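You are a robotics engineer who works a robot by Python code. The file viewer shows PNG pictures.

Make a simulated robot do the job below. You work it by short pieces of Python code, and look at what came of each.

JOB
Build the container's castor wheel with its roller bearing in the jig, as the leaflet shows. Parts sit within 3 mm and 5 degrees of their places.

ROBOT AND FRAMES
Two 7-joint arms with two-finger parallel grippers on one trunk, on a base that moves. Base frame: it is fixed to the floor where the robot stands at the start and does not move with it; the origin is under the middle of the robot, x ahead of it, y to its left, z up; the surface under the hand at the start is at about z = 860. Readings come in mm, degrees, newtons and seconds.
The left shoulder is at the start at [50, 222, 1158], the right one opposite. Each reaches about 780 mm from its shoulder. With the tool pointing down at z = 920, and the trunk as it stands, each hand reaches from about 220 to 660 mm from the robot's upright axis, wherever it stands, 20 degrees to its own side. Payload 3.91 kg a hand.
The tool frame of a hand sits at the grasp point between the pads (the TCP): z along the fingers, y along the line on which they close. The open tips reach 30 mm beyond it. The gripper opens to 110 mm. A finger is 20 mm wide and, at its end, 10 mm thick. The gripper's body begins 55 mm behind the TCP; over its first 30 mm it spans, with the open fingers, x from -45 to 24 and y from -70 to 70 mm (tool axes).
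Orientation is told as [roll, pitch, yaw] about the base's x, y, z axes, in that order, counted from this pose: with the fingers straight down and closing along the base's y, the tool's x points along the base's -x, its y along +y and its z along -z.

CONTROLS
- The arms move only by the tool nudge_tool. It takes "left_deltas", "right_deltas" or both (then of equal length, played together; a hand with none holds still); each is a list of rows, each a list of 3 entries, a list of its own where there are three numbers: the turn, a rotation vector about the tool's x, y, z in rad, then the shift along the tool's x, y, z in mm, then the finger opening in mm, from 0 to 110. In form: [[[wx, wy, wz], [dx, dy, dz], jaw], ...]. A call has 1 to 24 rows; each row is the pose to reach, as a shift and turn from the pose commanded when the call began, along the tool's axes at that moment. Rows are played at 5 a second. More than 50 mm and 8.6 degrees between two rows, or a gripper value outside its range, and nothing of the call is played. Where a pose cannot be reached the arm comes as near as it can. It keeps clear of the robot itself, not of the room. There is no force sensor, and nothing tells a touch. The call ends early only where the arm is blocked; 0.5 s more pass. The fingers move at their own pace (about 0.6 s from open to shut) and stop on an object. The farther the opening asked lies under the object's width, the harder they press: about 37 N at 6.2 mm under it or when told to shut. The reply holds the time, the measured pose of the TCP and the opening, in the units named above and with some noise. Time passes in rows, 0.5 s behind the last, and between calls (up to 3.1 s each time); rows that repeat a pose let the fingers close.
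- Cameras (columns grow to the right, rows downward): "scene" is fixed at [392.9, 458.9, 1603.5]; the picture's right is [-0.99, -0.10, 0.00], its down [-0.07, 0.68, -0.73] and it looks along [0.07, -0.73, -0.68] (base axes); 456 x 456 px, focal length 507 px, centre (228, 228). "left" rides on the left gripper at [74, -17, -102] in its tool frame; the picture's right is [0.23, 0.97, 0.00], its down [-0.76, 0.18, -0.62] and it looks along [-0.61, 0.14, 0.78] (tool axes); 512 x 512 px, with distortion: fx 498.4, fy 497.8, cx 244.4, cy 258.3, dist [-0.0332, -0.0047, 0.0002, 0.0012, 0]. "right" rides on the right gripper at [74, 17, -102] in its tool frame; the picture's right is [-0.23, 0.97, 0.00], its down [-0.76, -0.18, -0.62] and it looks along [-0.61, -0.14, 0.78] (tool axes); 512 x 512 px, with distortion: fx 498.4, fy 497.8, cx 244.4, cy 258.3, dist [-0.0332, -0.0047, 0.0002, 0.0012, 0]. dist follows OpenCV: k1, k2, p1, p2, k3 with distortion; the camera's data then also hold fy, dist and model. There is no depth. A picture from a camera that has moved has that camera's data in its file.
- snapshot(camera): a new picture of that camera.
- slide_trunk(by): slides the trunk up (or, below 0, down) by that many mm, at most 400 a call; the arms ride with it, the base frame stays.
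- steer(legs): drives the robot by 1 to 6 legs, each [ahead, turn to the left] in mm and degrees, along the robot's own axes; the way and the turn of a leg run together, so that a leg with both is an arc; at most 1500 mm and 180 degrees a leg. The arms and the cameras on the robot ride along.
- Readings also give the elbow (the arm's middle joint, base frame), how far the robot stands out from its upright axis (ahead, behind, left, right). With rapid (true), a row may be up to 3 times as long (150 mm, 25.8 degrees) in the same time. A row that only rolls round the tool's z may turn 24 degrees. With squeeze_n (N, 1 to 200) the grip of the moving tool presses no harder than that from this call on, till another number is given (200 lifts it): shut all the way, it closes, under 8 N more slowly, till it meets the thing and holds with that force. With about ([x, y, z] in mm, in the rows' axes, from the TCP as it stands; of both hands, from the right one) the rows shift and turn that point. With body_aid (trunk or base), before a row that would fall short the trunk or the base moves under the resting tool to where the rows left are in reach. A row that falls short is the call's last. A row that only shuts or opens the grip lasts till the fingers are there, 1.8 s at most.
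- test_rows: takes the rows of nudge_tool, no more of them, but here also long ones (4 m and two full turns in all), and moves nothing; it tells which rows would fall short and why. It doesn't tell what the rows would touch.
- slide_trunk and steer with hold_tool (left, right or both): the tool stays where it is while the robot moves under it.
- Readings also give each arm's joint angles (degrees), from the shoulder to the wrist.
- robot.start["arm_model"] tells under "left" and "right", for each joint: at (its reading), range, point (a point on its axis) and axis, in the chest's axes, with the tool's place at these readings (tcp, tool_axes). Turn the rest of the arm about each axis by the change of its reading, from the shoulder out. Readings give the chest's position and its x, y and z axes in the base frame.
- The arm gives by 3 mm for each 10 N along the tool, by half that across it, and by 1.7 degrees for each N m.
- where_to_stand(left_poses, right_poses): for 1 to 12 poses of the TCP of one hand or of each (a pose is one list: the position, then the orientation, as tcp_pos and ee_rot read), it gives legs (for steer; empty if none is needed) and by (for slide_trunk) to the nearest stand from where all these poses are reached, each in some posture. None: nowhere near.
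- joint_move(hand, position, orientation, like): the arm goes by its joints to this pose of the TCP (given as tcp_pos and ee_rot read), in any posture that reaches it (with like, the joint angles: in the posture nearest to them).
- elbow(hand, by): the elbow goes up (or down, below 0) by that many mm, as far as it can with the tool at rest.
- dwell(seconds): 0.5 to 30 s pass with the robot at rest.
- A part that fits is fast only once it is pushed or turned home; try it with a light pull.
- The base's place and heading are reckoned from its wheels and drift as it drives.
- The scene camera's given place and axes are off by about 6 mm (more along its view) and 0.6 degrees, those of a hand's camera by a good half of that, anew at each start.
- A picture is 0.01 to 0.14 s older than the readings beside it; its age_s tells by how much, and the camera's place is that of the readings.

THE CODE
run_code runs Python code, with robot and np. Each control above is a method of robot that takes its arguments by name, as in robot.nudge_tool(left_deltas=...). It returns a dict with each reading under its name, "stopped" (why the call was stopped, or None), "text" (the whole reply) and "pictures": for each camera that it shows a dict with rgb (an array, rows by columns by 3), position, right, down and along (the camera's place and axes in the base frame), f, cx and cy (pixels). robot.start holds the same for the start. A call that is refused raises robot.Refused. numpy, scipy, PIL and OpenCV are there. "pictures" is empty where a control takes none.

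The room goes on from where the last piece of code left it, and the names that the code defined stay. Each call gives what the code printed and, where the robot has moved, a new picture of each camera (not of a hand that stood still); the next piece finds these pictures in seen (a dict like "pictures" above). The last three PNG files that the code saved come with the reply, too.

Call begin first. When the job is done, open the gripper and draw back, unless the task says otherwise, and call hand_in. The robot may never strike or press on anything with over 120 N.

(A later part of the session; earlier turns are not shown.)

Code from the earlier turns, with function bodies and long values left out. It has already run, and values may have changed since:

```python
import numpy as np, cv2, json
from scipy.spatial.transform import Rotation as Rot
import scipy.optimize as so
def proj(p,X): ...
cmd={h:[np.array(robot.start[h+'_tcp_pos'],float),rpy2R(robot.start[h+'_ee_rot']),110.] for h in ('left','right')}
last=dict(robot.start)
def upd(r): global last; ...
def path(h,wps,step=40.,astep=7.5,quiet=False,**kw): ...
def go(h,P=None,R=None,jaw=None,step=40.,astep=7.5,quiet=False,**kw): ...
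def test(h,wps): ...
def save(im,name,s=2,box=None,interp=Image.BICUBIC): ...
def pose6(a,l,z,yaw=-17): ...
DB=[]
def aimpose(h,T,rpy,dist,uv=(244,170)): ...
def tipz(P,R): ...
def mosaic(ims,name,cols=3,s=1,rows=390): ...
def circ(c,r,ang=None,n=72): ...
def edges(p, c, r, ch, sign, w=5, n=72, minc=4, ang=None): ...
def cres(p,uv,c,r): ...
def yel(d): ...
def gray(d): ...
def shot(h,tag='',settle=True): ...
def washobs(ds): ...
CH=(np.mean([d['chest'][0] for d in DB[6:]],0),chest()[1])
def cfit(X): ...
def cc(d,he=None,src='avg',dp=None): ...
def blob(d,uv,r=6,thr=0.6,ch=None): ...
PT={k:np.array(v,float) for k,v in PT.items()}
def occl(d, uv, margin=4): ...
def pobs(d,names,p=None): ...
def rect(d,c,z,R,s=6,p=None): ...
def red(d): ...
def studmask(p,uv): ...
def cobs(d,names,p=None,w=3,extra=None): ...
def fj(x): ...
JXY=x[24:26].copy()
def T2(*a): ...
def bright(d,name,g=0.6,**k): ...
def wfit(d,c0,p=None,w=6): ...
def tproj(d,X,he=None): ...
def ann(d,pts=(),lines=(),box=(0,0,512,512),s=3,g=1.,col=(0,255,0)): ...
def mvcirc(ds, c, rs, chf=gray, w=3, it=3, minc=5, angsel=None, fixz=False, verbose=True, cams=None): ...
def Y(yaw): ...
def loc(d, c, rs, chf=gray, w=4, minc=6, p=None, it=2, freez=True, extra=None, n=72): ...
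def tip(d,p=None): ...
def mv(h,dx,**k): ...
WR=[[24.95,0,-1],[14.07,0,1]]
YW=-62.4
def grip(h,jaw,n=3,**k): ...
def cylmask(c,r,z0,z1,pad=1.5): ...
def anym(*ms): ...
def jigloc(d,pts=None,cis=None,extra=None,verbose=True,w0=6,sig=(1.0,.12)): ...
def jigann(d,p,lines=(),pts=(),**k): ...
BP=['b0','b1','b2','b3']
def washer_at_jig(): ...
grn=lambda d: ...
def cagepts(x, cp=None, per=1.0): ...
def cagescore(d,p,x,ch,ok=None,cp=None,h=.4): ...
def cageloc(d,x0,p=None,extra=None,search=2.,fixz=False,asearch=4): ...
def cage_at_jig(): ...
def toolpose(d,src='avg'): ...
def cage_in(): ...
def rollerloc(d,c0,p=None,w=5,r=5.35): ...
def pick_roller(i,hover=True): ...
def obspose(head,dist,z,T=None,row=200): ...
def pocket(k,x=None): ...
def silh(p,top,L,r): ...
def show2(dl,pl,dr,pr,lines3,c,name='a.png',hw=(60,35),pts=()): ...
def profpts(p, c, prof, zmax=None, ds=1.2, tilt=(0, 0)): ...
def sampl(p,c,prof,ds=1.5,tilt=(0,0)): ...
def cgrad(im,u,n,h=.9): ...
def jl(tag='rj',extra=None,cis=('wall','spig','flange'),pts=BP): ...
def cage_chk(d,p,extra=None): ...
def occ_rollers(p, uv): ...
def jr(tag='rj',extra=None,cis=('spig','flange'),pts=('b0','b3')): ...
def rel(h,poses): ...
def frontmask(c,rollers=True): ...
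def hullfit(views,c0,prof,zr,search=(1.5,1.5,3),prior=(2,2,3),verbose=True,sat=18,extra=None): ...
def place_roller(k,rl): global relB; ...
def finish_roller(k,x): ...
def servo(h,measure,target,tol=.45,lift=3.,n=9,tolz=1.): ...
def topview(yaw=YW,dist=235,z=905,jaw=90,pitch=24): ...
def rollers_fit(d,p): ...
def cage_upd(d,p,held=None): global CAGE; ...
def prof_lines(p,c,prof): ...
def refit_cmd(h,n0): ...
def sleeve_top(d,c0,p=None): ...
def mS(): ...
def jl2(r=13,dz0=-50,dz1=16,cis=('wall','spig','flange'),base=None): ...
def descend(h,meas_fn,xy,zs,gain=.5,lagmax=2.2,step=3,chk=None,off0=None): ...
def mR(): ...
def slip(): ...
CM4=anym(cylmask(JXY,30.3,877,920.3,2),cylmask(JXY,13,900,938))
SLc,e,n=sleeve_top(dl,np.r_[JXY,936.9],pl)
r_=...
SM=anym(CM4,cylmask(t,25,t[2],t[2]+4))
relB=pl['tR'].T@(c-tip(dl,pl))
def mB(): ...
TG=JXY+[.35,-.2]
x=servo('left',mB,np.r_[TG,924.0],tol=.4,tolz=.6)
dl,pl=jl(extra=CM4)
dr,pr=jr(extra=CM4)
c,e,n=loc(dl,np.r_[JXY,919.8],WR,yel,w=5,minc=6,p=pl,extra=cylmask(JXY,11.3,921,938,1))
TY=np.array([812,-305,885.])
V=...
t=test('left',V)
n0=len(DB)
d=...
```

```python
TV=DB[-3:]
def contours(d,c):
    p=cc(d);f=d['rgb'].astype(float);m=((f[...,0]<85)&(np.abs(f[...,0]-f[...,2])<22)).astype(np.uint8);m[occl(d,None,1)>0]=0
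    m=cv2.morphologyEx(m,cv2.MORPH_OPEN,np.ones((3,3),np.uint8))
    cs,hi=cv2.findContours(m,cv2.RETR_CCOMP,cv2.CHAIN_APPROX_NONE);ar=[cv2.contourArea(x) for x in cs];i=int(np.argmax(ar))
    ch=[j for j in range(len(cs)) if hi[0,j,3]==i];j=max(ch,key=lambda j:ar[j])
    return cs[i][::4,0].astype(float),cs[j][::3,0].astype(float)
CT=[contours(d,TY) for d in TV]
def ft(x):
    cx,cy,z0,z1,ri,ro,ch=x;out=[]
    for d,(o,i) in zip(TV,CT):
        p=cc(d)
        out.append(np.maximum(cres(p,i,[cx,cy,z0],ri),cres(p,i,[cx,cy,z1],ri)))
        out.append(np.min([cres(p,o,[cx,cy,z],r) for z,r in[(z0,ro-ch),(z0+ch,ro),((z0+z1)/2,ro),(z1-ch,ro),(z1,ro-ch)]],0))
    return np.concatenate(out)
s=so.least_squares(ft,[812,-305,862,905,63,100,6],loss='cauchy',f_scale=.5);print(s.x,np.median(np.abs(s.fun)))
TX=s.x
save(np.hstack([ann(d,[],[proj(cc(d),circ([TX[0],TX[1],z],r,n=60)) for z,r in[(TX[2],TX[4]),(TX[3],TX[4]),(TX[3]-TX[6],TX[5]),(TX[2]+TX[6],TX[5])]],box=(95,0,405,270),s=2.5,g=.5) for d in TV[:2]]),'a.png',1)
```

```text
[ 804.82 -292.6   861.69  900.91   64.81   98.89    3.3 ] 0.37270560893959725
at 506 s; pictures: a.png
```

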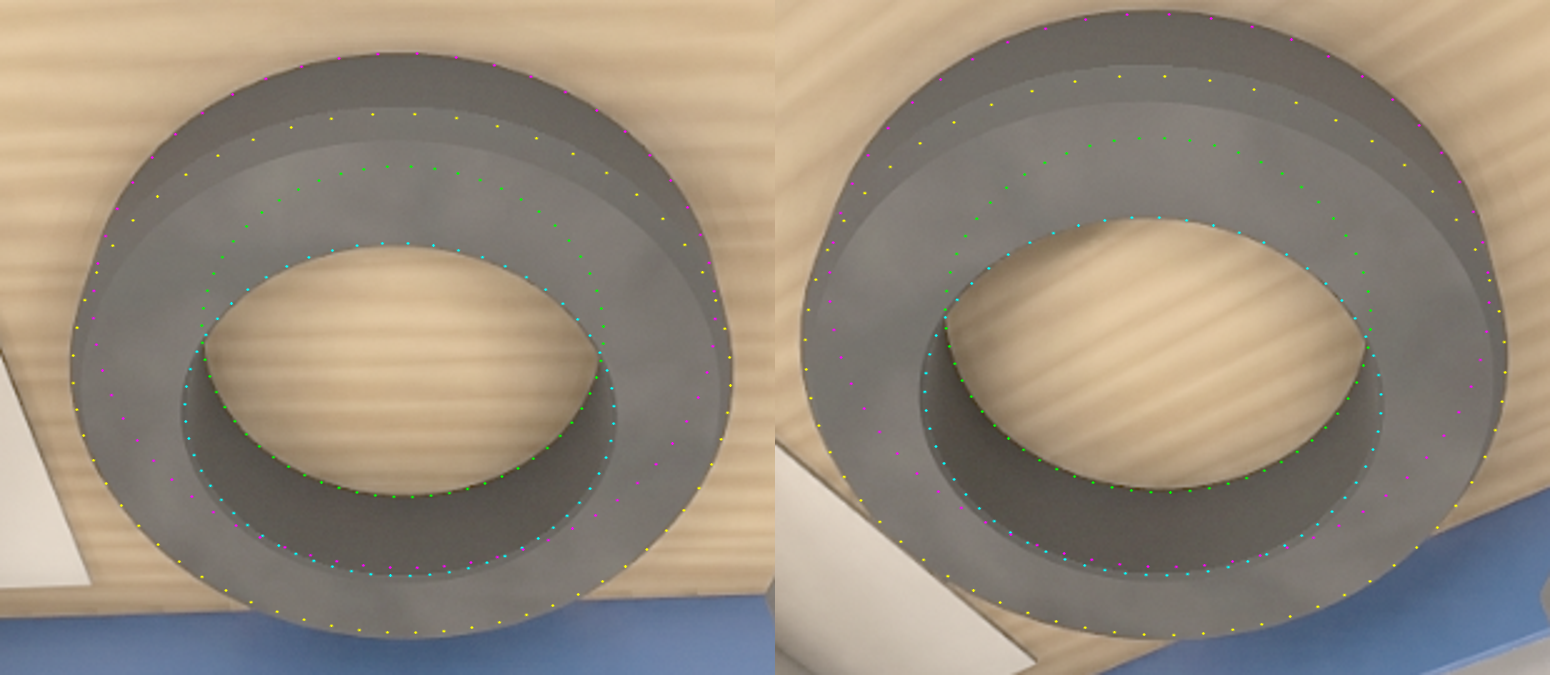

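```python
go('left',[500,-170,1060],Y(YW),quiet=True)
go('right',[290,-600,1070],Y(10),quiet=True)
print(last['robot x, y, heading'],last['chest position'])
pre={h:(cmd[h][0].copy(),cmd[h][1].copy()) for h in cmd}
r=upd(robot.steer(legs=[[80,0]]));print(r['text'])
```

```text
[69.9, -188.5, -14.7] [71.1, -188.6, 1187.9]
t: 511.5
left_tcp_pos: [576.5, -193.2, 1059.9]
left_ee_rot: [0.1, 0.0, -62.7]
left_gripper_width: 109.8
left_joint angles: [85.9, 36.2, -72.9, 107.7, 91.2, -105.1, 23.5]
left_elbow: [537.6, 84.0, 1174.7]
right_tcp_pos: [366.6, -619.4, 1070.6]
right_ee_rot: [0.0, -0.1, 9.9]
right_gripper_width: 109.9
right_joint angles: [67.6, 83.7, -50.3, 126.4, 98.5, -105.3, 18.1]
right_elbow: [115.4, -732.1, 1179.9]
trunk travel left (down, up): [-429.0, 53.0]
robot x, y, heading: [149.8, -206.7, -15.0]
stands out: [469.0, 293.0, 448.0, 581.0]
chest position: [148.7, -209.2, 1187.1]
chest axes: [[0.9664, -0.2571, 0.0003], [0.2571, 0.9664, 0.0], [-0.0003, 0.0001, 1.0]]
at 512 s; pictures: scene, right, left
```

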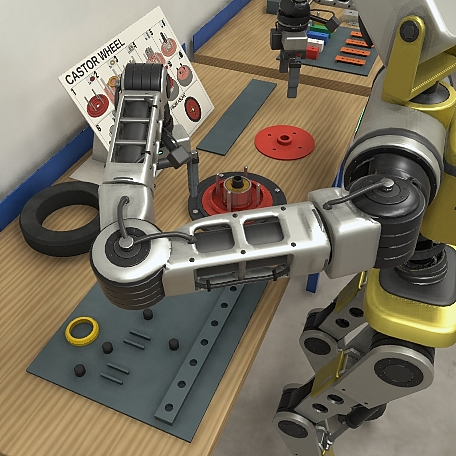

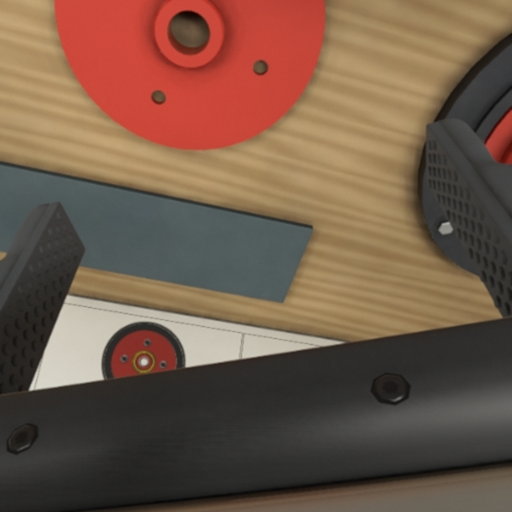

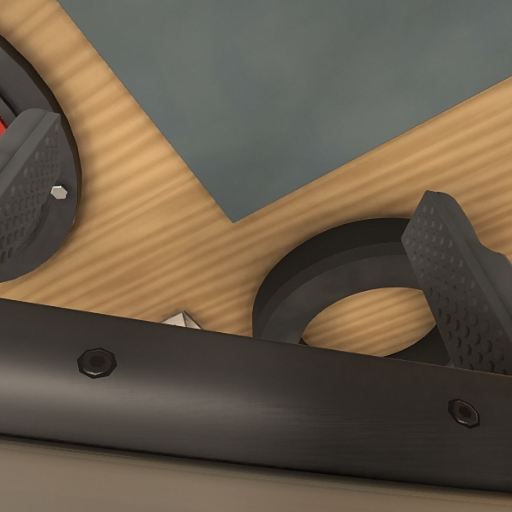

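```python
for d in DB: toolpose(d)
CHold=CH;dR=Rot.from_euler('z',-.12,degrees=True).as_matrix()
CH=(np.r_[149.0,-208.4,CHold[0][2]],dR@CHold[1])
for h in cmd: cmd[h][0]=dR@(pre[h][0]-CHold[0])+CH[0];cmd[h][1]=dR@pre[h][1]
n0=len(DB);J=np.r_[JXY,890]
VL=[aimpose('left',J,r,d_,(244,160)) for r,d_ in[([0,0,-62],330),([0,0,-110],290),([0,0,-152],290),([0,0,-30],290)]]
t=test('left',VL)
if 'every' in t['text']:
    for P,R in VL: go('left',P,R,quiet=True);shot('left','reg')
    go('left',[560,-130,1050],Y(-118),quiet=True);shot('left','x')
VR=[aimpose('right',J,r,d_,(244,170)) for r,d_ in[([0,0,20],320),([0,0,70],290),([0,0,120],300)]]
t=test('right',VR)
if 'every' in t['text']:
    for P,R in VR: go('right',P,R,quiet=True);shot('right','reg')
for d in DB[n0:]: print(d['h'],d['chest'][0],toolpose(d,'fk')[0]-d['P'],d['cP']-d['P'],np.degrees(Rot.from_matrix(toolpose(d,'fk')[1]@d['R'].T).as_rotvec()))
```

```text
every row is in reach
every row is in reach
left [ 148.8 -208.3 1184.7] [ 0.22  0.18 -0.1 ] [ 1.41  0.55 -0.93] [ 0.11 -0.12  0.02]
left [ 149.2 -208.3 1186.9] [-0.4  -0.16 -0.23] [-0.27  0.41  0.16] [ 0.2  -0.05  0.04]
left [ 149.3 -208.3 1186.9] [ 1.78 -0.54 -1.17] [ 2.88 -1.89 -0.44] [ 0.07 -0.03 -0.04]
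left [ 148.6 -209.1 1191.4] [0.48 0.27 1.48] [ 1.56 -0.38  0.36] [-0.05 -0.12 -0.03]
left [ 148.6 -209.1 1191.4] [0.62 0.93 1.5 ] [1.6 0.1 1.5] [ 0.04 -0.05 -0.02]
right [ 149.8 -208.5 1183.1] [0.21 0.47 0.16] [ 2.14 -0.77 -0.07] [ 0.06 -0.06 -0.05]
right [ 148.8 -208.5 1189.2] [0.58 0.72 1.12] [ 1.34 -0.43  0.48] [ 0.03 -0.02  0.02]
right [ 148.8 -208.5 1189.2] [ 0.14 -0.86 -0.04] [ 0.34 -2.08 -0.93] [ 0.02 -0.09  0.06]
at 533 s; pictures: scene, right, left
```

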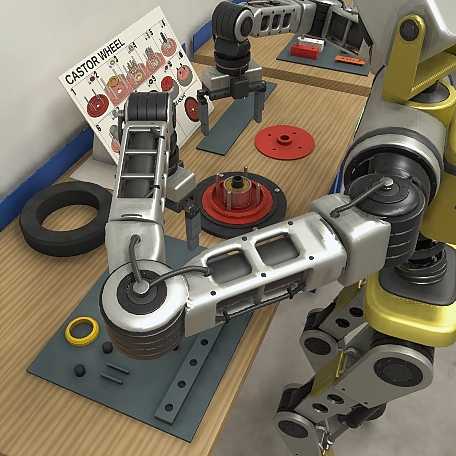

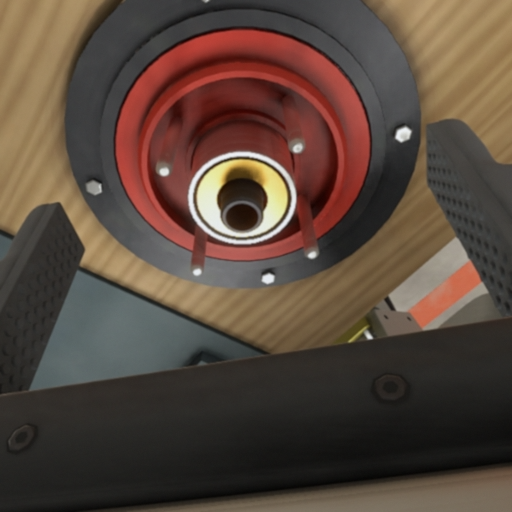

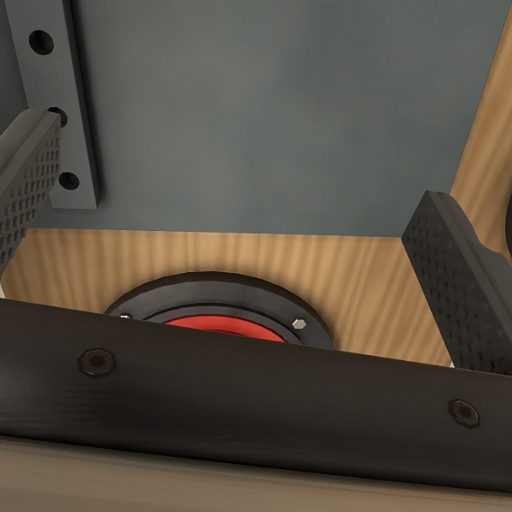

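```python
refit_cmd('left',n0);refit_cmd('right',n0)
CH=(np.r_[CH[0][:2],1187.],CH[1])
E=[]
for d in DB[n0:]:
    d.pop('avg',None)
    if d['tag']=='reg':
        p0=cc(d);p=jigloc(d,pts=BP,cis=['spig','flange'],extra=CM4,w0=8,sig=(4,.4));G=p0['tR']@p['tR'].T
        X=G@(np.r_[JXY,885]-p['tP'])+p0['tP'];E.append(np.r_[X-np.r_[JXY,885],np.degrees(Rot.from_matrix(G).as_rotvec())]);print(d['h'],E[-1])
E=np.mean(E,0);print(E)
```

```text
refit 5 [-1.28  0.24  0.05  0.12 -0.01 -0.09]
refit 3 [-1.1   1.13  0.36  0.02 -0.14  0.05]
  jig dp [ 0.19 -0.05 -1.24 -0.02 -0.21 -0.03] {'b0': [-0.1, -0.1], 'b2': [0.0, 0.0], 'b3': [0.0, 0.1]} {'spig': (80, 0.04), 'flange': (84, 0.06)}
left [-0.87  0.13  1.04  0.02  0.21  0.03]
  jig dp [ 0.56 -0.48  0.03 -0.06 -0.02  0.  ] {'b0': [0.1, 0.2], 'b2': [-0.1, 0.1], 'b3': [-0.1, 0.1]} {'spig': (73, 0.05), 'flange': (83, 0.06)}
left [-0.62  0.65 -0.09  0.06  0.02 -0.  ]
  jig dp [ 0.83  0.52 -0.49 -0.18  0.13 -0.02] {'b0': [0.1, -0.0], 'b1': [0.1, -0.0], 'b3': [-0.0, 0.1]} {'spig': (80, 0.06), 'flange': (83, 0.07)}
left [-0.44 -0.03  0.27  0.18 -0.13  0.02]
  jig dp [ 0.05  0.2  -0.5  -0.04 -0.18 -0.01] {'b0': [0.1, 0.1], 'b1': [0.1, -0.1], 'b2': [0.1, 0.1], 'b3': [-0.0, 0.1]} {'spig': (72, 0.06), 'flange': (82, 0.05)}
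left [-0.54 -0.09  0.31  0.04  0.18  0.01]
  jig dp [-0.31 -0.1  -0.85  0.04 -0.08 -0.06] {'b0': [0.1, 0.2], 'b1': [-0.1, 0.1], 'b2': [0.1, 0.1], 'b3': [-0.1, 0.2]} {'spig': (75, 0.1), 'flange': (84, 0.07)}
right [ 0.04  0.06  0.73 -0.04  0.08  0.06]
  jig dp [ 0.75 -0.62  0.01  0.08  0.05  0.02] {'b1': [-0.5, -0.2], 'b2': [-0.1, 0.2], 'b3': [-0.4, 0.0]} {'spig': (72, 0.06), 'flange': (84, 0.06)}
right [-0.59  0.39 -0.05 -0.08 -0.05 -0.02]
  jig dp [ 0.09 -1.36 -0.52  0.29 -0.   -0.08] {'b0': [0.2, 0.2], 'b1': [0.2, -0.5], 'b2': [-0.4, 0.1]} {'spig': (81, 0.05), 'flange': (84, 0.05)}
right [-0.18  0.48  0.19 -0.29  0.    0.08]
[-0.46  0.23  0.34 -0.02  0.04  0.02]
at 533 s; pictures: none, as the robot has not moved
```

```python
OP=obspose(80,330,1060,T=np.r_[JXY,900],row=190)
t=test('right',[(np.r_[420,-520,1060],Y(100)),OP])
if 'every' in t['text']: path('right',[(np.r_[420,-520,1060],Y(100)),OP]);print(last['right_joint angles'],last['right_elbow'])
TC=np.array(TX[:2])+[-.4,.2];ga=np.radians(152);GP=TC+81.6*np.array([np.cos(ga),np.sin(ga)]);print(GP)
wp=[(np.r_[GP,1020],Y(-118),62),(np.r_[GP,950],None,None,12)]
t=test('left',wp+[(np.r_[GP,906],None)])
if 'every' in t['text']:
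    path('left',wp,step=30);d=shot('left','ty');p=cc(d)
    save(ann(d,[],[proj(p,circ([TC[0],TC[1],z],r,n=120)) for z,r in[(862,64.3),(901,64.3),(903,95),(895,99)]],box=(0,0,512,380),s=2.5,g=.5),'a.png',1)
```

```text
[ 422.26 -599.05 1016.4 ] [ -8.57 -32.28  95.59] tips z 978.0 r 184.0
every row is in reach
right pos [ 424.6 -600.2 1015.3] rot [ -8.8 -32.3  95.9] jaw 109.9 | err [ 2.34 -1.15 -1.1 ] [ 0.03 -0.19  0.19] t 535.5
[66.6, 82.7, -67.4, 108.2, 118.7, -79.3, -86.2] [116.7, -733.9, 1173.5]
[ 732.38 -254.1 ]
every row is in reach
left pos [ 733.4 -254.4  947.5] rot [  -0.2    0.1 -118. ] jaw 62.1 | err [ 1.02 -0.3  -2.5 ] [0.18 0.13 0.  ] t 538.6
at 539 s; pictures: scene, right, left, a.png
```

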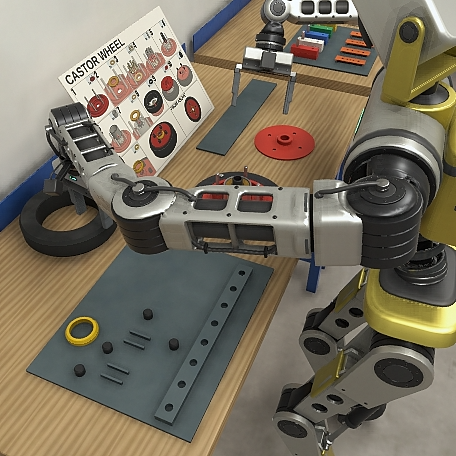

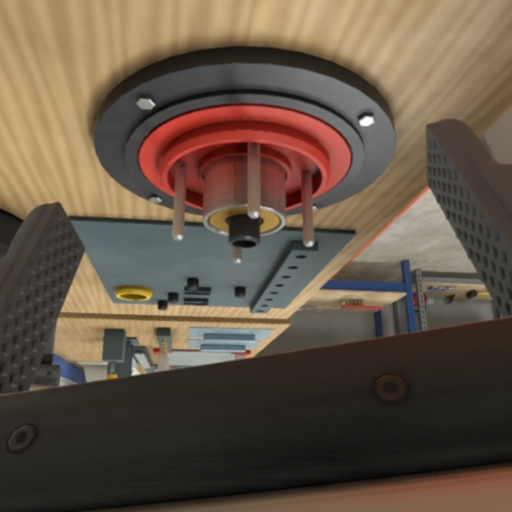

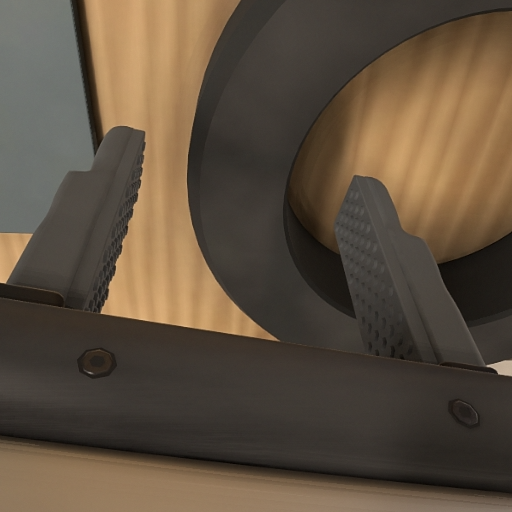

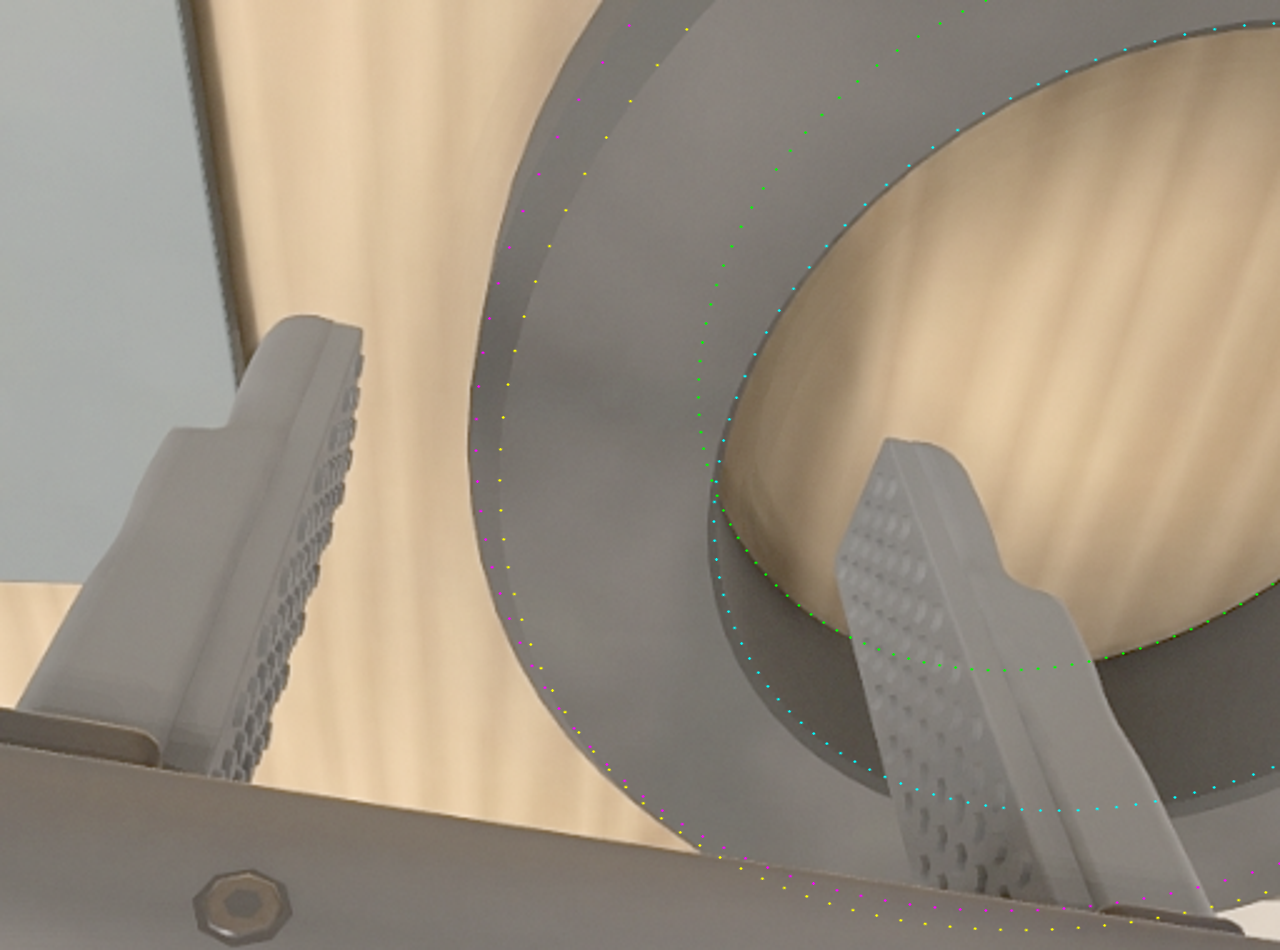

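```python
go('left',np.r_[GP+[-.6,.3],908],step=8)
d0=shot('left','ty');print(tip(d0))
grip('left',0,squeeze_n=60)
d1=shot('left','ty');print(tip(d1))
mv('left',[0,0,22],step=4)
d2=shot('left','ty');print(tip(d2),last['left_gripper_width'])
save(np.hstack([ann(x,box=(100,0,512,380),s=1.25,g=.5) for x in(d0,d1,d2)]),'a.png',1)
```

```text
left pos [ 731.4 -253.7  906.7] rot [  -0.2    0.1 -118. ] jaw 62.1 | err [-0.38  0.1  -1.3 ] [0.18 0.13 0.  ] t 540.6
[ 731.67 -253.82  878.18]
jaw 36.5 t 542.1
[ 731.5  -253.76  878.33]
left pos [ 732.6 -253.3  928.9] rot [  -0.2    0.  -117.7] jaw 36.5 | err [ 0.82  0.5  -1.1 ] [0.09 0.18 0.3 ] t 545.3
[ 732.16 -253.63  900.22] 36.5
at 546 s; pictures: scene, left, a.png
```

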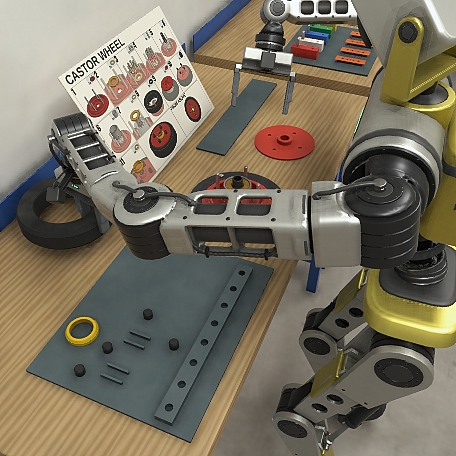

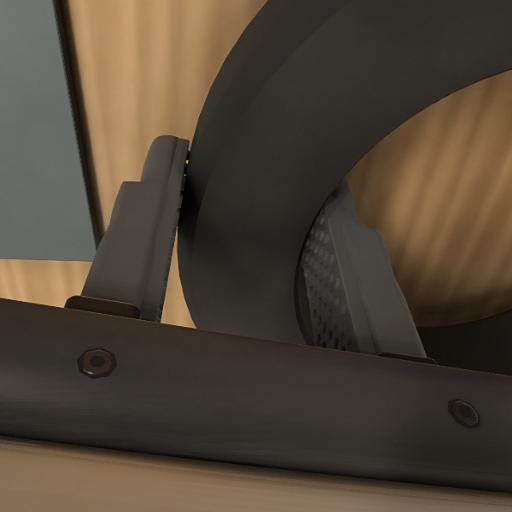

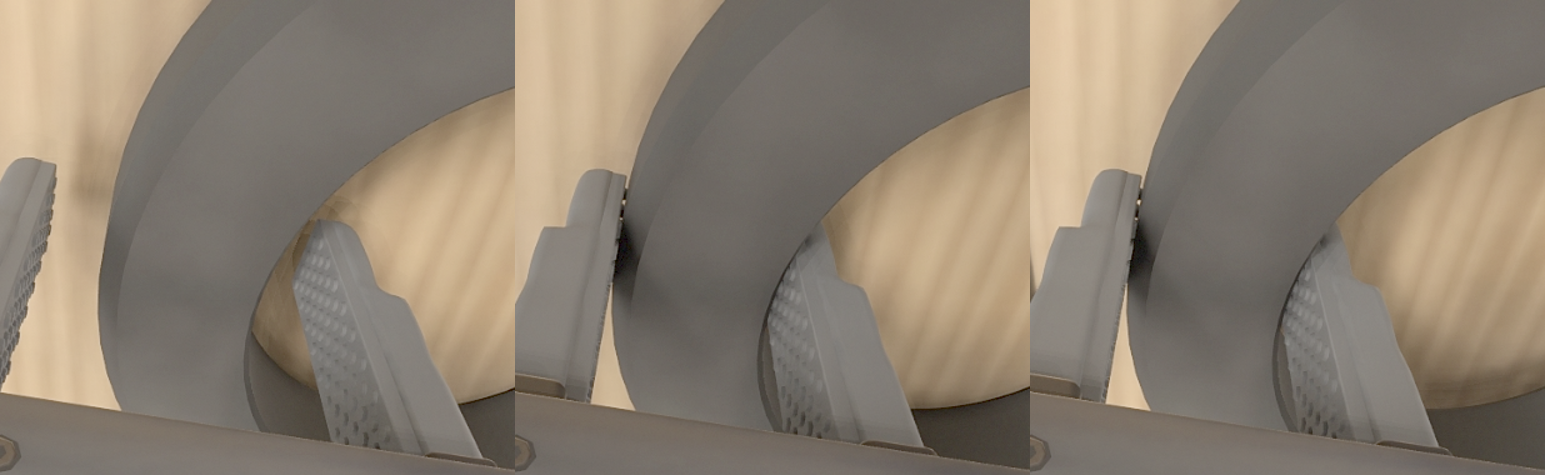

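```python
def tyre_tcp(C,yaw,z): a=np.radians(yaw+90);return np.r_[np.array(C)-81.8*np.array([np.cos(a),np.sin(a)]),z],Y(yaw)
wp=[(np.r_[cmd['left'][0][:2],1005],None,None,12),tyre_tcp([640,-240],-118,1005),tyre_tcp([550,-300],-140,1005),tyre_tcp(JXY,-152.4,1005)]
t=test('left',wp+[tyre_tcp(JXY,-152.4,923)])
if 'every' in t['text']:
    path('left',wp,step=18,astep=4)
    dl=shot('left','tj');dr=shot('right','tj',settle=False)
```

```text
every row is in reach
left pos [ 421.7 -318.8 1005.7] rot [   0.3    0.1 -152.1] jaw 36.5 | err [0.69 0.42 0.7 ] [-0.22 -0.23  0.3 ] t 552.8
at 553 s; pictures: scene, left
```

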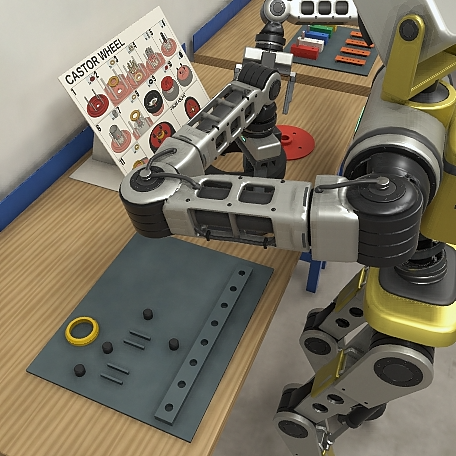

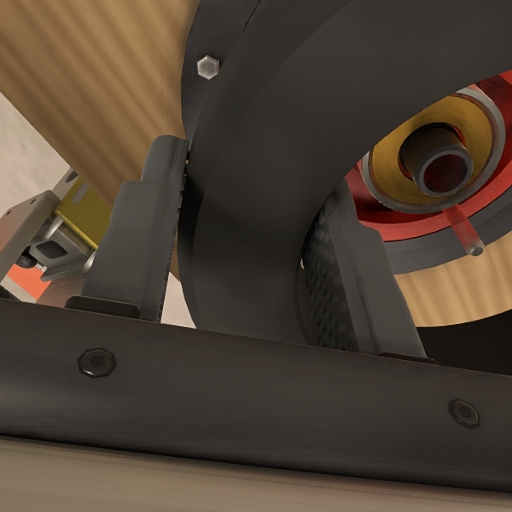

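```python
# tyre profile from the close view at the pick-up
def tyrefit(views,x0,free,prof):
    # x=(cx,cy,zbottom,tiltx,tilty,ri,ro,H); edges of named circles
    pass
pr=jigloc(dr,pts=['b0','b3'],cis=['spig','flange'],extra=anym(CM4,cylmask(JXY,101,958,1003)))
pl=cc(dl);tb=tip(dl)+pl['tR']@np.array([0,81.8,16.2]);print(tb,tb[:2]-JXY)
TP=[(95,0),(100,8),(100,33),(95,41)]
save(np.hstack([ann(dr,[],[sampl(pr,tb,TP,4)[0],proj(pr,circ(tb+[0,0,41],65.5,n=80))],box=(30,30,480,390),s=2,g=.6),ann(dl,[],[sampl(pl,tb,TP,4)[0],proj(pl,circ(tb+[0,0,39.5],64,n=120)),proj(pl,circ(tb+[0,0,1.5],64,n=120)),proj(pl,circ(tb+[0,0,41],95,n=120)),proj(pl,circ(SLc,8.5,n=20))],box=(152,0,512,360),s=2,g=.6)]),'a.png',1)
```

```text
jig dp [ 0.37  0.2   0.02 -0.03 -0.02 -0.02] {'b0': [-0.6, 0.2], 'b3': [0.2, 0.2]} {'spig': (48, 0.17), 'flange': (64, 0.09)}
[ 459.46 -391.34  958.8 ] [0.54 0.37]
at 553 s; pictures: a.png
```

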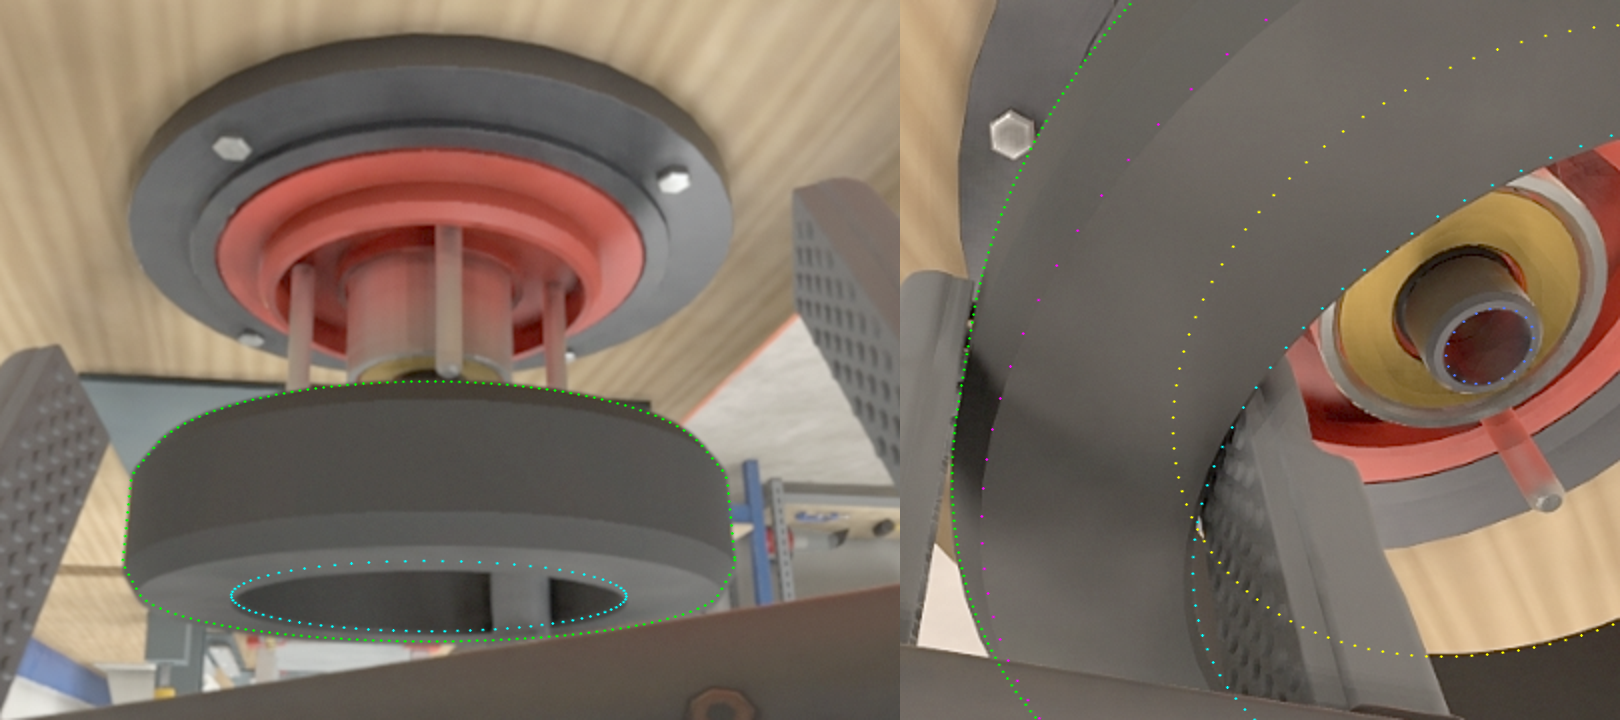

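```python
def tcirc(x,r,dz,a):
    R=Rot.from_rotvec(np.radians([x[3],x[4],0])).as_matrix();return x[:3]+circ([0,0,dz],r,a)@R.T
def arc_edges(d,p,x,r,dz,a,w=4):
    im=cv2.GaussianBlur(255*(d['rgb'].astype(np.float32)/255)**.5,(0,0),.8);u=proj(p,tcirc(x,r,dz,a));t=proj(p,tcirc(x,r,dz,a+1e-3))-u;n=np.c_[t[:,1],-t[:,0]];n/=np.linalg.norm(n,axis=1,keepdims=True)
    ok=(u.min(1)>w+3)&(u.max(1)<508-w)&~occl(d,u,w+2);s=np.arange(-w,w+.01,.25);G=np.array([cgrad(im,u+k*n,n) for k in s]);i=G.argmax(0);ok&=(G.max(0)>3)&(i>0)&(i<len(s)-1)
    return a[ok],(u+s[i][:,None]*n)[ok],n[ok]
def tyre_arcs(p,x,H,ri):
    ac=np.arctan2(*(p['position'][:2]-x[:2])[::-1]);A=lambda c,h,n=30:ac+np.radians(c+np.linspace(-h,h,n))
    return [(95,H,A(0,60)),(100,H-8,A(0,50)),(ri+1.5,H,A(180,70)),(ri+.7,H-.7,A(0,50))]
TD=np.array([43.,64.,100.,95.,8.])
def tyre_fit(views,x0,fitdim=False):
    x=np.array(x0,float);dim=TD.copy()
    def arcs(d,p,x,dim):
        H,ri,ro,rt,cz=dim;ac=np.arctan2(*(p['position'][:2]-x[:2])[::-1]);A=lambda c,h,n=40:ac+np.radians(c+np.linspace(-h,h,n))
        if d['h']=='right': return [(rt,H,A(0,55)),(ro,H-cz,A(0,55)),(ro,cz,A(0,55)),(rt,0,A(0,35)),(ri+1.5,H,A(0,170,60))]
        return [(rt,H,A(0,80,120)),(ri,H-1.5,A(-40,35,50)),(ri,1.5,A(140,40,50))]
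    for w in(5,3):
        O=[[arc_edges(d,p,x,r,dz,a,w) for r,dz,a in arcs(d,p,x,dim)] for d,p in views]
        def f(y):
            dm=y[5:] if fitdim else dim;out=[(y[5:]-TD)/.7,y[3:5]/1.]
            for (d,p),o in zip(views,O):
                for (r,dz,_),(a,u,n) in zip(arcs(d,p,y,dm),o):
                    if len(a): out.append(((proj(p,tcirc(y[:5],r,dz,a))-u)*n).sum(1)/.7)
            return np.concatenate(out)
        s=so.least_squares(f,np.r_[x,dim],loss='cauchy');x=s.x[:5];dim=s.x[5:]
    print('tyre off',x[:2]-JXY,'z',round(x[2],1),'tilt',x[3:],dim,round(np.median(np.abs(s.fun))*.7,2),[[len(q[0]) for q in o] for o in O])
    return x,dim,[[proj(p,tcirc(x,r,dz,a)) for r,dz,a in arcs(d,p,x,dim)] for d,p in views]
xt,dim,LN=tyre_fit([(dl,pl),(dr,pr)],np.r_[tb,0,0],True)
save(np.hstack([ann(dr,[],LN[1],box=(30,30,480,390),s=2,g=.5),ann(dl,[],LN[0],box=(152,0,512,360),s=2,g=.5)]),'a.png',1)
```

```text
tyre off [0.34 0.63] z 957.8 tilt [-0.2 -0.1] [ 44.13  63.94 100.03  94.56   7.48] 0.23 [[38, 11, 11], [40, 40, 34, 39, 41]]
at 553 s; pictures: a.png
```

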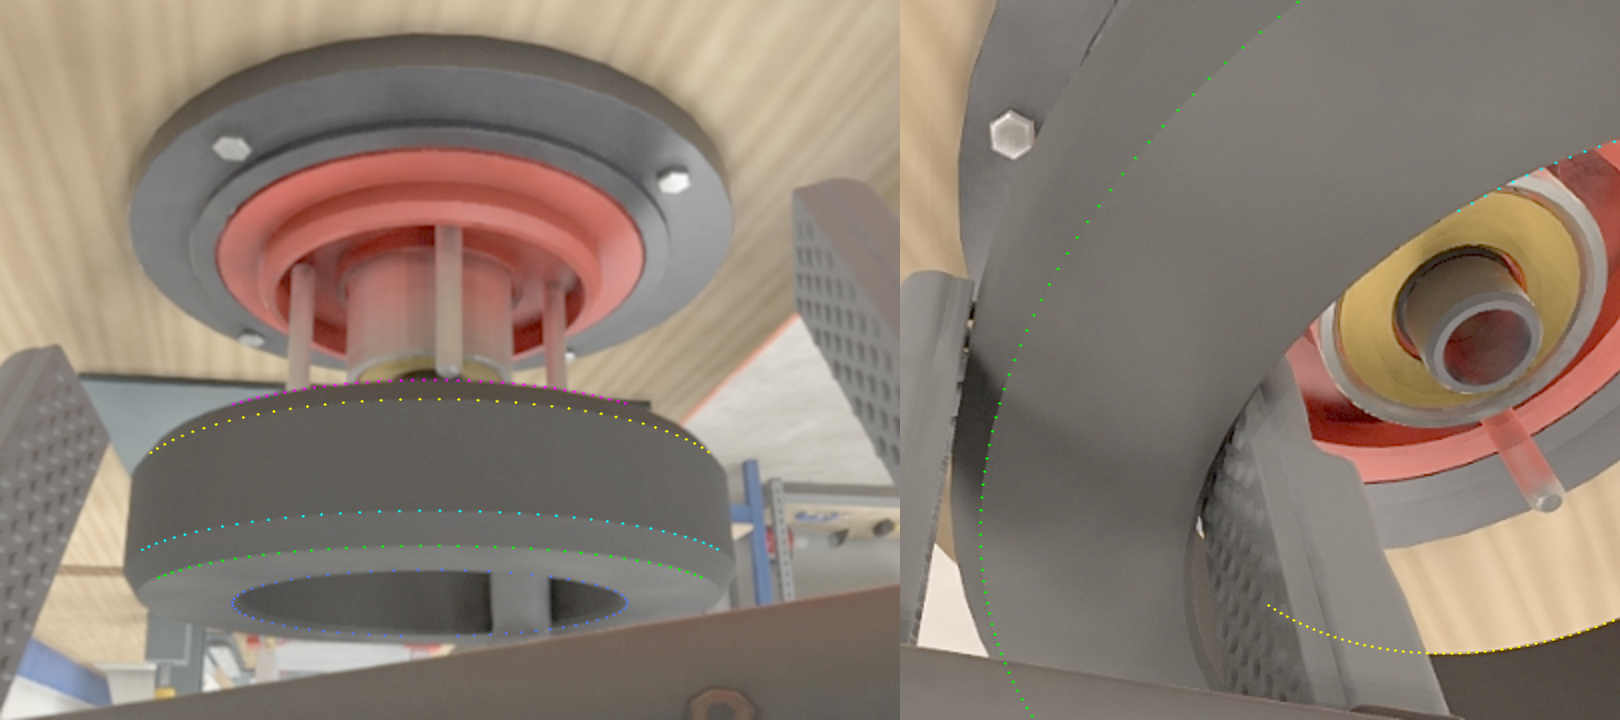

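```python
TD=dim.copy();offT=cmd['left'][0][2]-xt[2];PR=pr
def samecam(d,p):
    q=dict(p);q['rgb']=d['rgb'];return q
def mT():
    global xt,LN,dl,dr
    dl=shot('left','tj');dr=shot('right','tj',settle=False);x0=xt.copy();x0[2]=cmd['left'][0][2]-offT
    xt,_,LN=tyre_fit([(dl,cc(dl)),(dr,PR)],x0);return xt[:3]
go('left',np.r_[cmd['left'][0][:2]-(xt[:2]-JXY),925+offT],step=8,quiet=True);mT()
go('left',np.r_[cmd['left'][0][:2]-.6*(xt[:2]-JXY),893+offT],step=6,quiet=True);mT()
save(np.hstack([ann(dr,[],LN[1],box=(30,0,480,360),s=2,g=.5),ann(dl,[],LN[0],box=(152,0,512,360),s=2,g=.5)]),'a.png',1)
```

```text
tyre off [ 0.2  -0.32] z 924.4 tilt [0.01 0.04] [ 44.13  63.94 100.03  94.56   7.48] 0.24 [[39, 11, 11], [40, 40, 30, 40, 58]]
tyre off [0.53 0.04] z 893.2 tilt [-0.04  0.09] [ 44.13  63.94 100.03  94.56   7.48] 0.26 [[36, 11, 9], [40, 40, 32, 35, 57]]
at 557 s; pictures: scene, left, a.png
```

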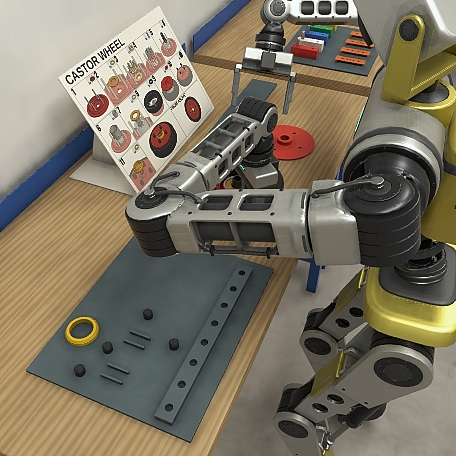

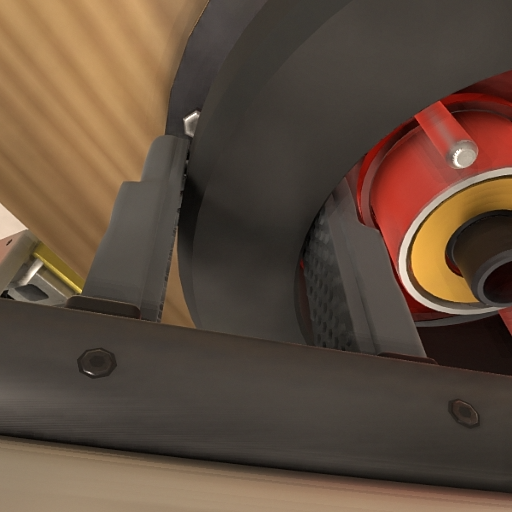

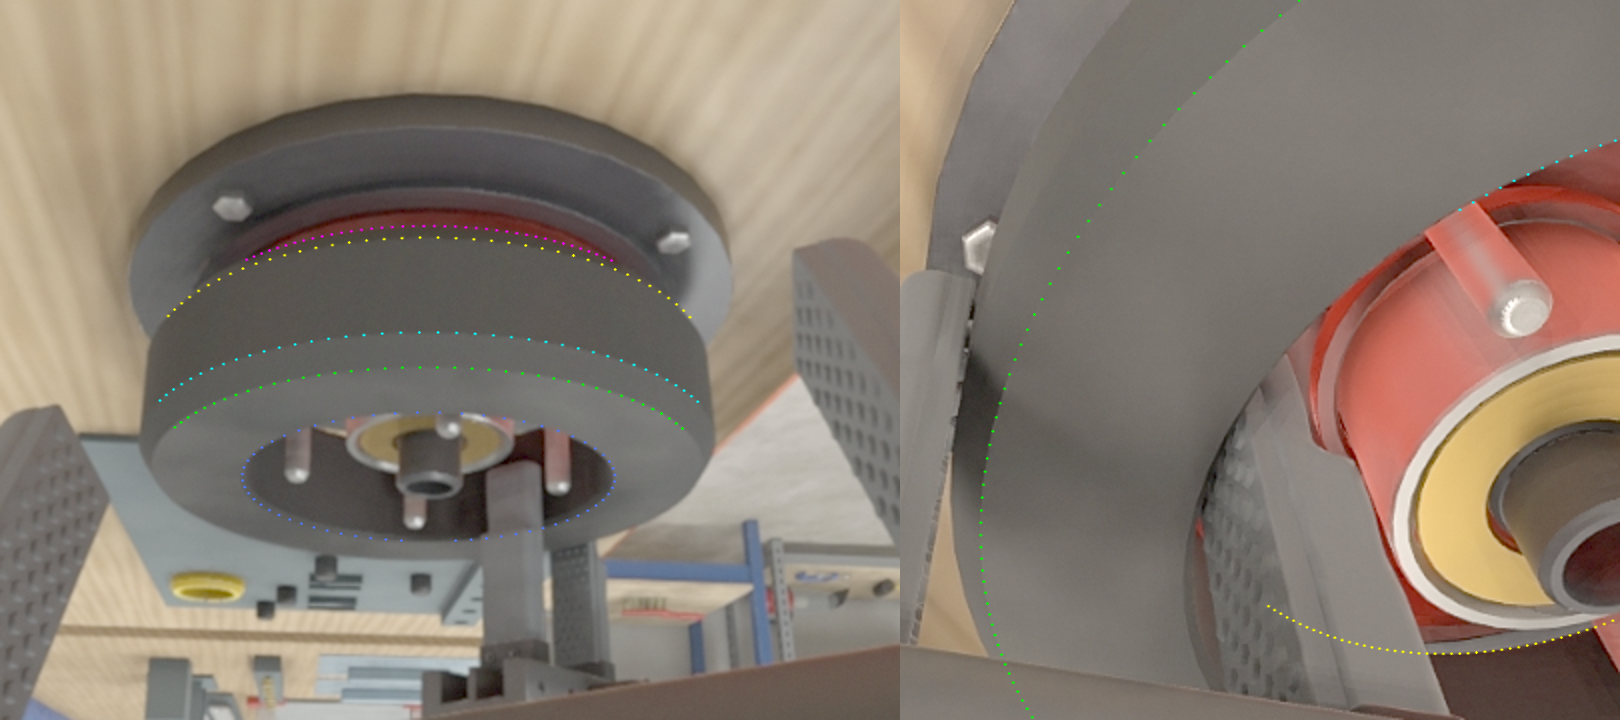

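```python
def mT():
    global xt,LN,dl,dr
    dl=shot('left','tj');dr=shot('right','tj',settle=False);x0=xt.copy();x0[2]=max(877,cmd['left'][0][2]-offT)
    xt,_,LN=tyre_fit([(dr,PR)],x0);return xt[:3]
x,_=descend('left',mT,JXY,[887,882,879,877,875.5],gain=.4,lagmax=2,off0=offT)
save(ann(dr,[],LN[0],box=(30,0,480,360),s=2.5,g=.5),'a.png',1)
```

```text
tyre off [-0.36  0.89] z 891.5 tilt [-0.48  0.63] [ 44.13  63.94 100.03  94.56   7.48] 0.29 [[40, 40, 34, 34, 57]]
tyre off [-0.35 -0.04] z 886.0 tilt [-0.49  0.58] [ 44.13  63.94 100.03  94.56   7.48] 0.38 [[40, 40, 34, 36, 60]]
  z 887 at 885.95 lag -1.05 xy [-0.35 -0.04] 
tyre off [ 1.12 -1.55] z 883.2 tilt [-0.24  0.02] [ 44.13  63.94 100.03  94.56   7.48] 0.35 [[40, 40, 33, 35, 56]]
  z 882 at 883.22 lag 1.22 xy [ 1.12 -1.55] 
tyre off [ 0.57 -0.24] z 878.1 tilt [-0.05 -0.05] [ 44.13  63.94 100.03  94.56   7.48] 0.23 [[40, 40, 36, 13, 52]]
  z 879 at 878.1 lag -0.9 xy [ 0.57 -0.24] 
tyre off [ 0.44 -0.55] z 877.2 tilt [-0.05 -0.07] [ 44.13  63.94 100.03  94.56   7.48] 0.24 [[40, 40, 36, 7, 54]]
  z 877 at 877.15 lag 0.15 xy [ 0.44 -0.55] 
tyre off [ 0.6  -0.26] z 877.3 tilt [-0.31 -0.12] [ 44.13  63.94 100.03  94.56   7.48] 0.25 [[40, 40, 32, 10, 54]]
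  z 875.5 at 877.32 lag 1.82 xy [ 0.6  -0.26]
at 563 s; pictures: scene, left, a.png
```

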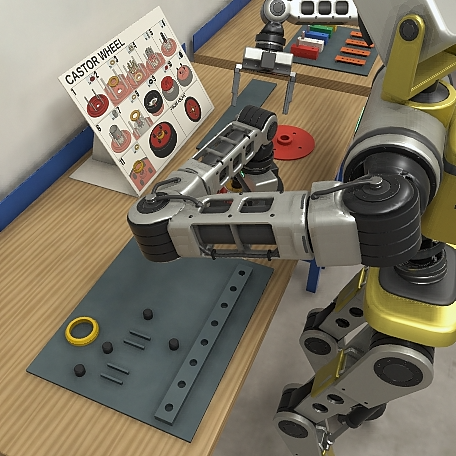

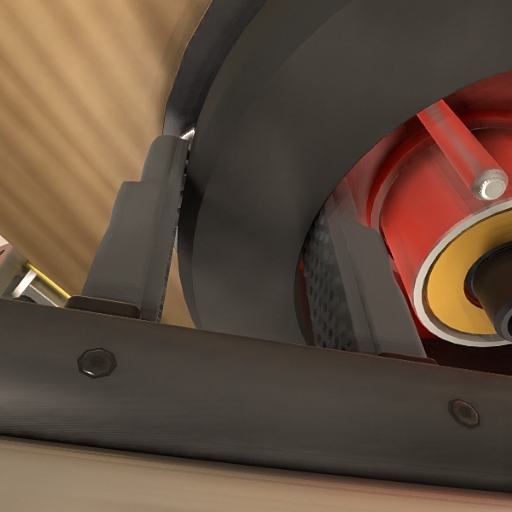

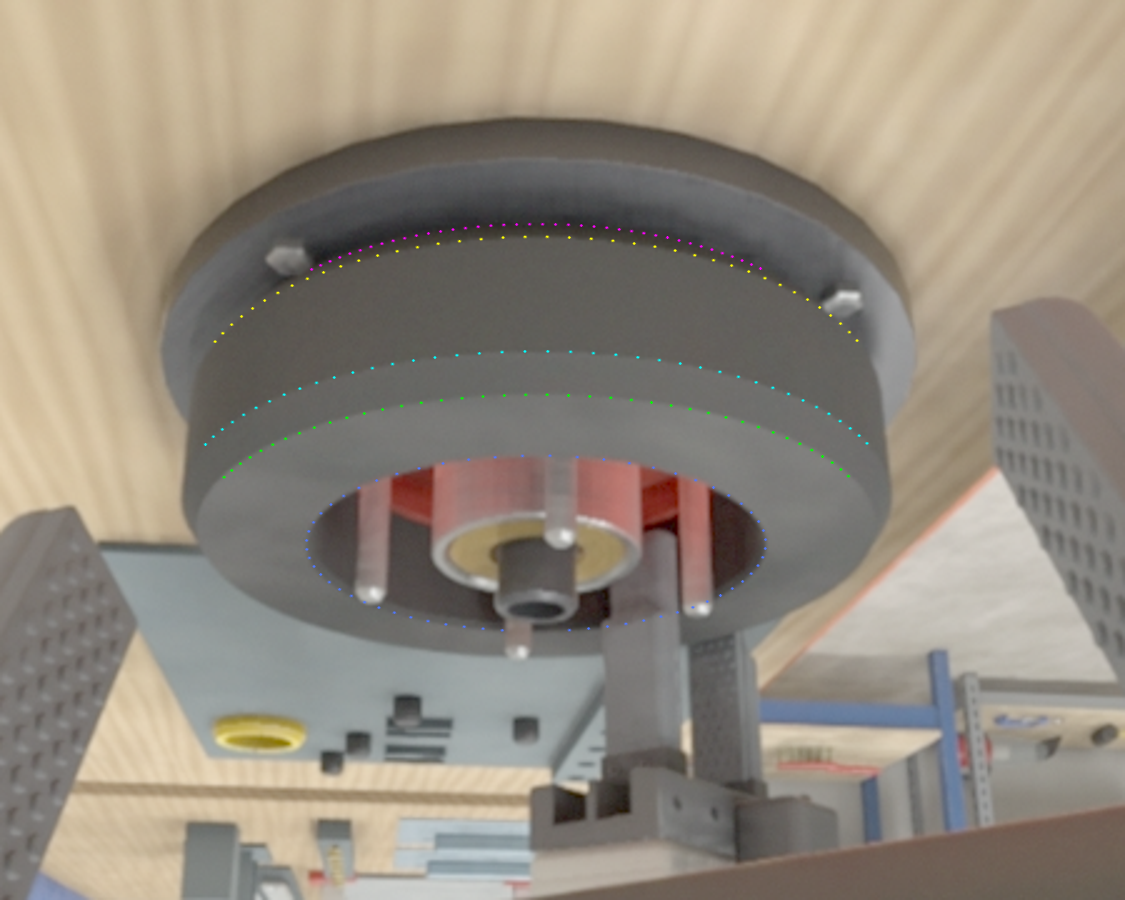

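```python
mv('left',[0,0,1.2],quiet=True);grip('left',46,2);go('left',np.r_[cmd['left'][0][:2],1010],step=12,quiet=True)
mT()
P,R=aimpose('left',np.r_[JXY,920],[0,0,-110],290,(244,150));go('left',P,R,110,quiet=True)
d=shot('left','wheel');p=cc(d)
save(ann(d,[proj(p,PT['s%d'%i]) for i in range(4)],[proj(p,circ(np.r_[JXY,921.2],65.5,n=80)),proj(p,circ(np.r_[JXY,921.2],94.6,n=80)),proj(p,circ(np.r_[JXY,920],27.25,n=40))],box=(40,0,450,340),s=3,g=.6),'a.png',1)
```

```text
jaw 46.6 t 565.2
tyre off [7.81 2.61] z 961.1 tilt [-1.18 -1.88] [ 44.13  63.94 100.03  94.56   7.48] 1.02 [[20, 30, 12, 21, 27]]
at 570 s; pictures: scene, left, a.png
```

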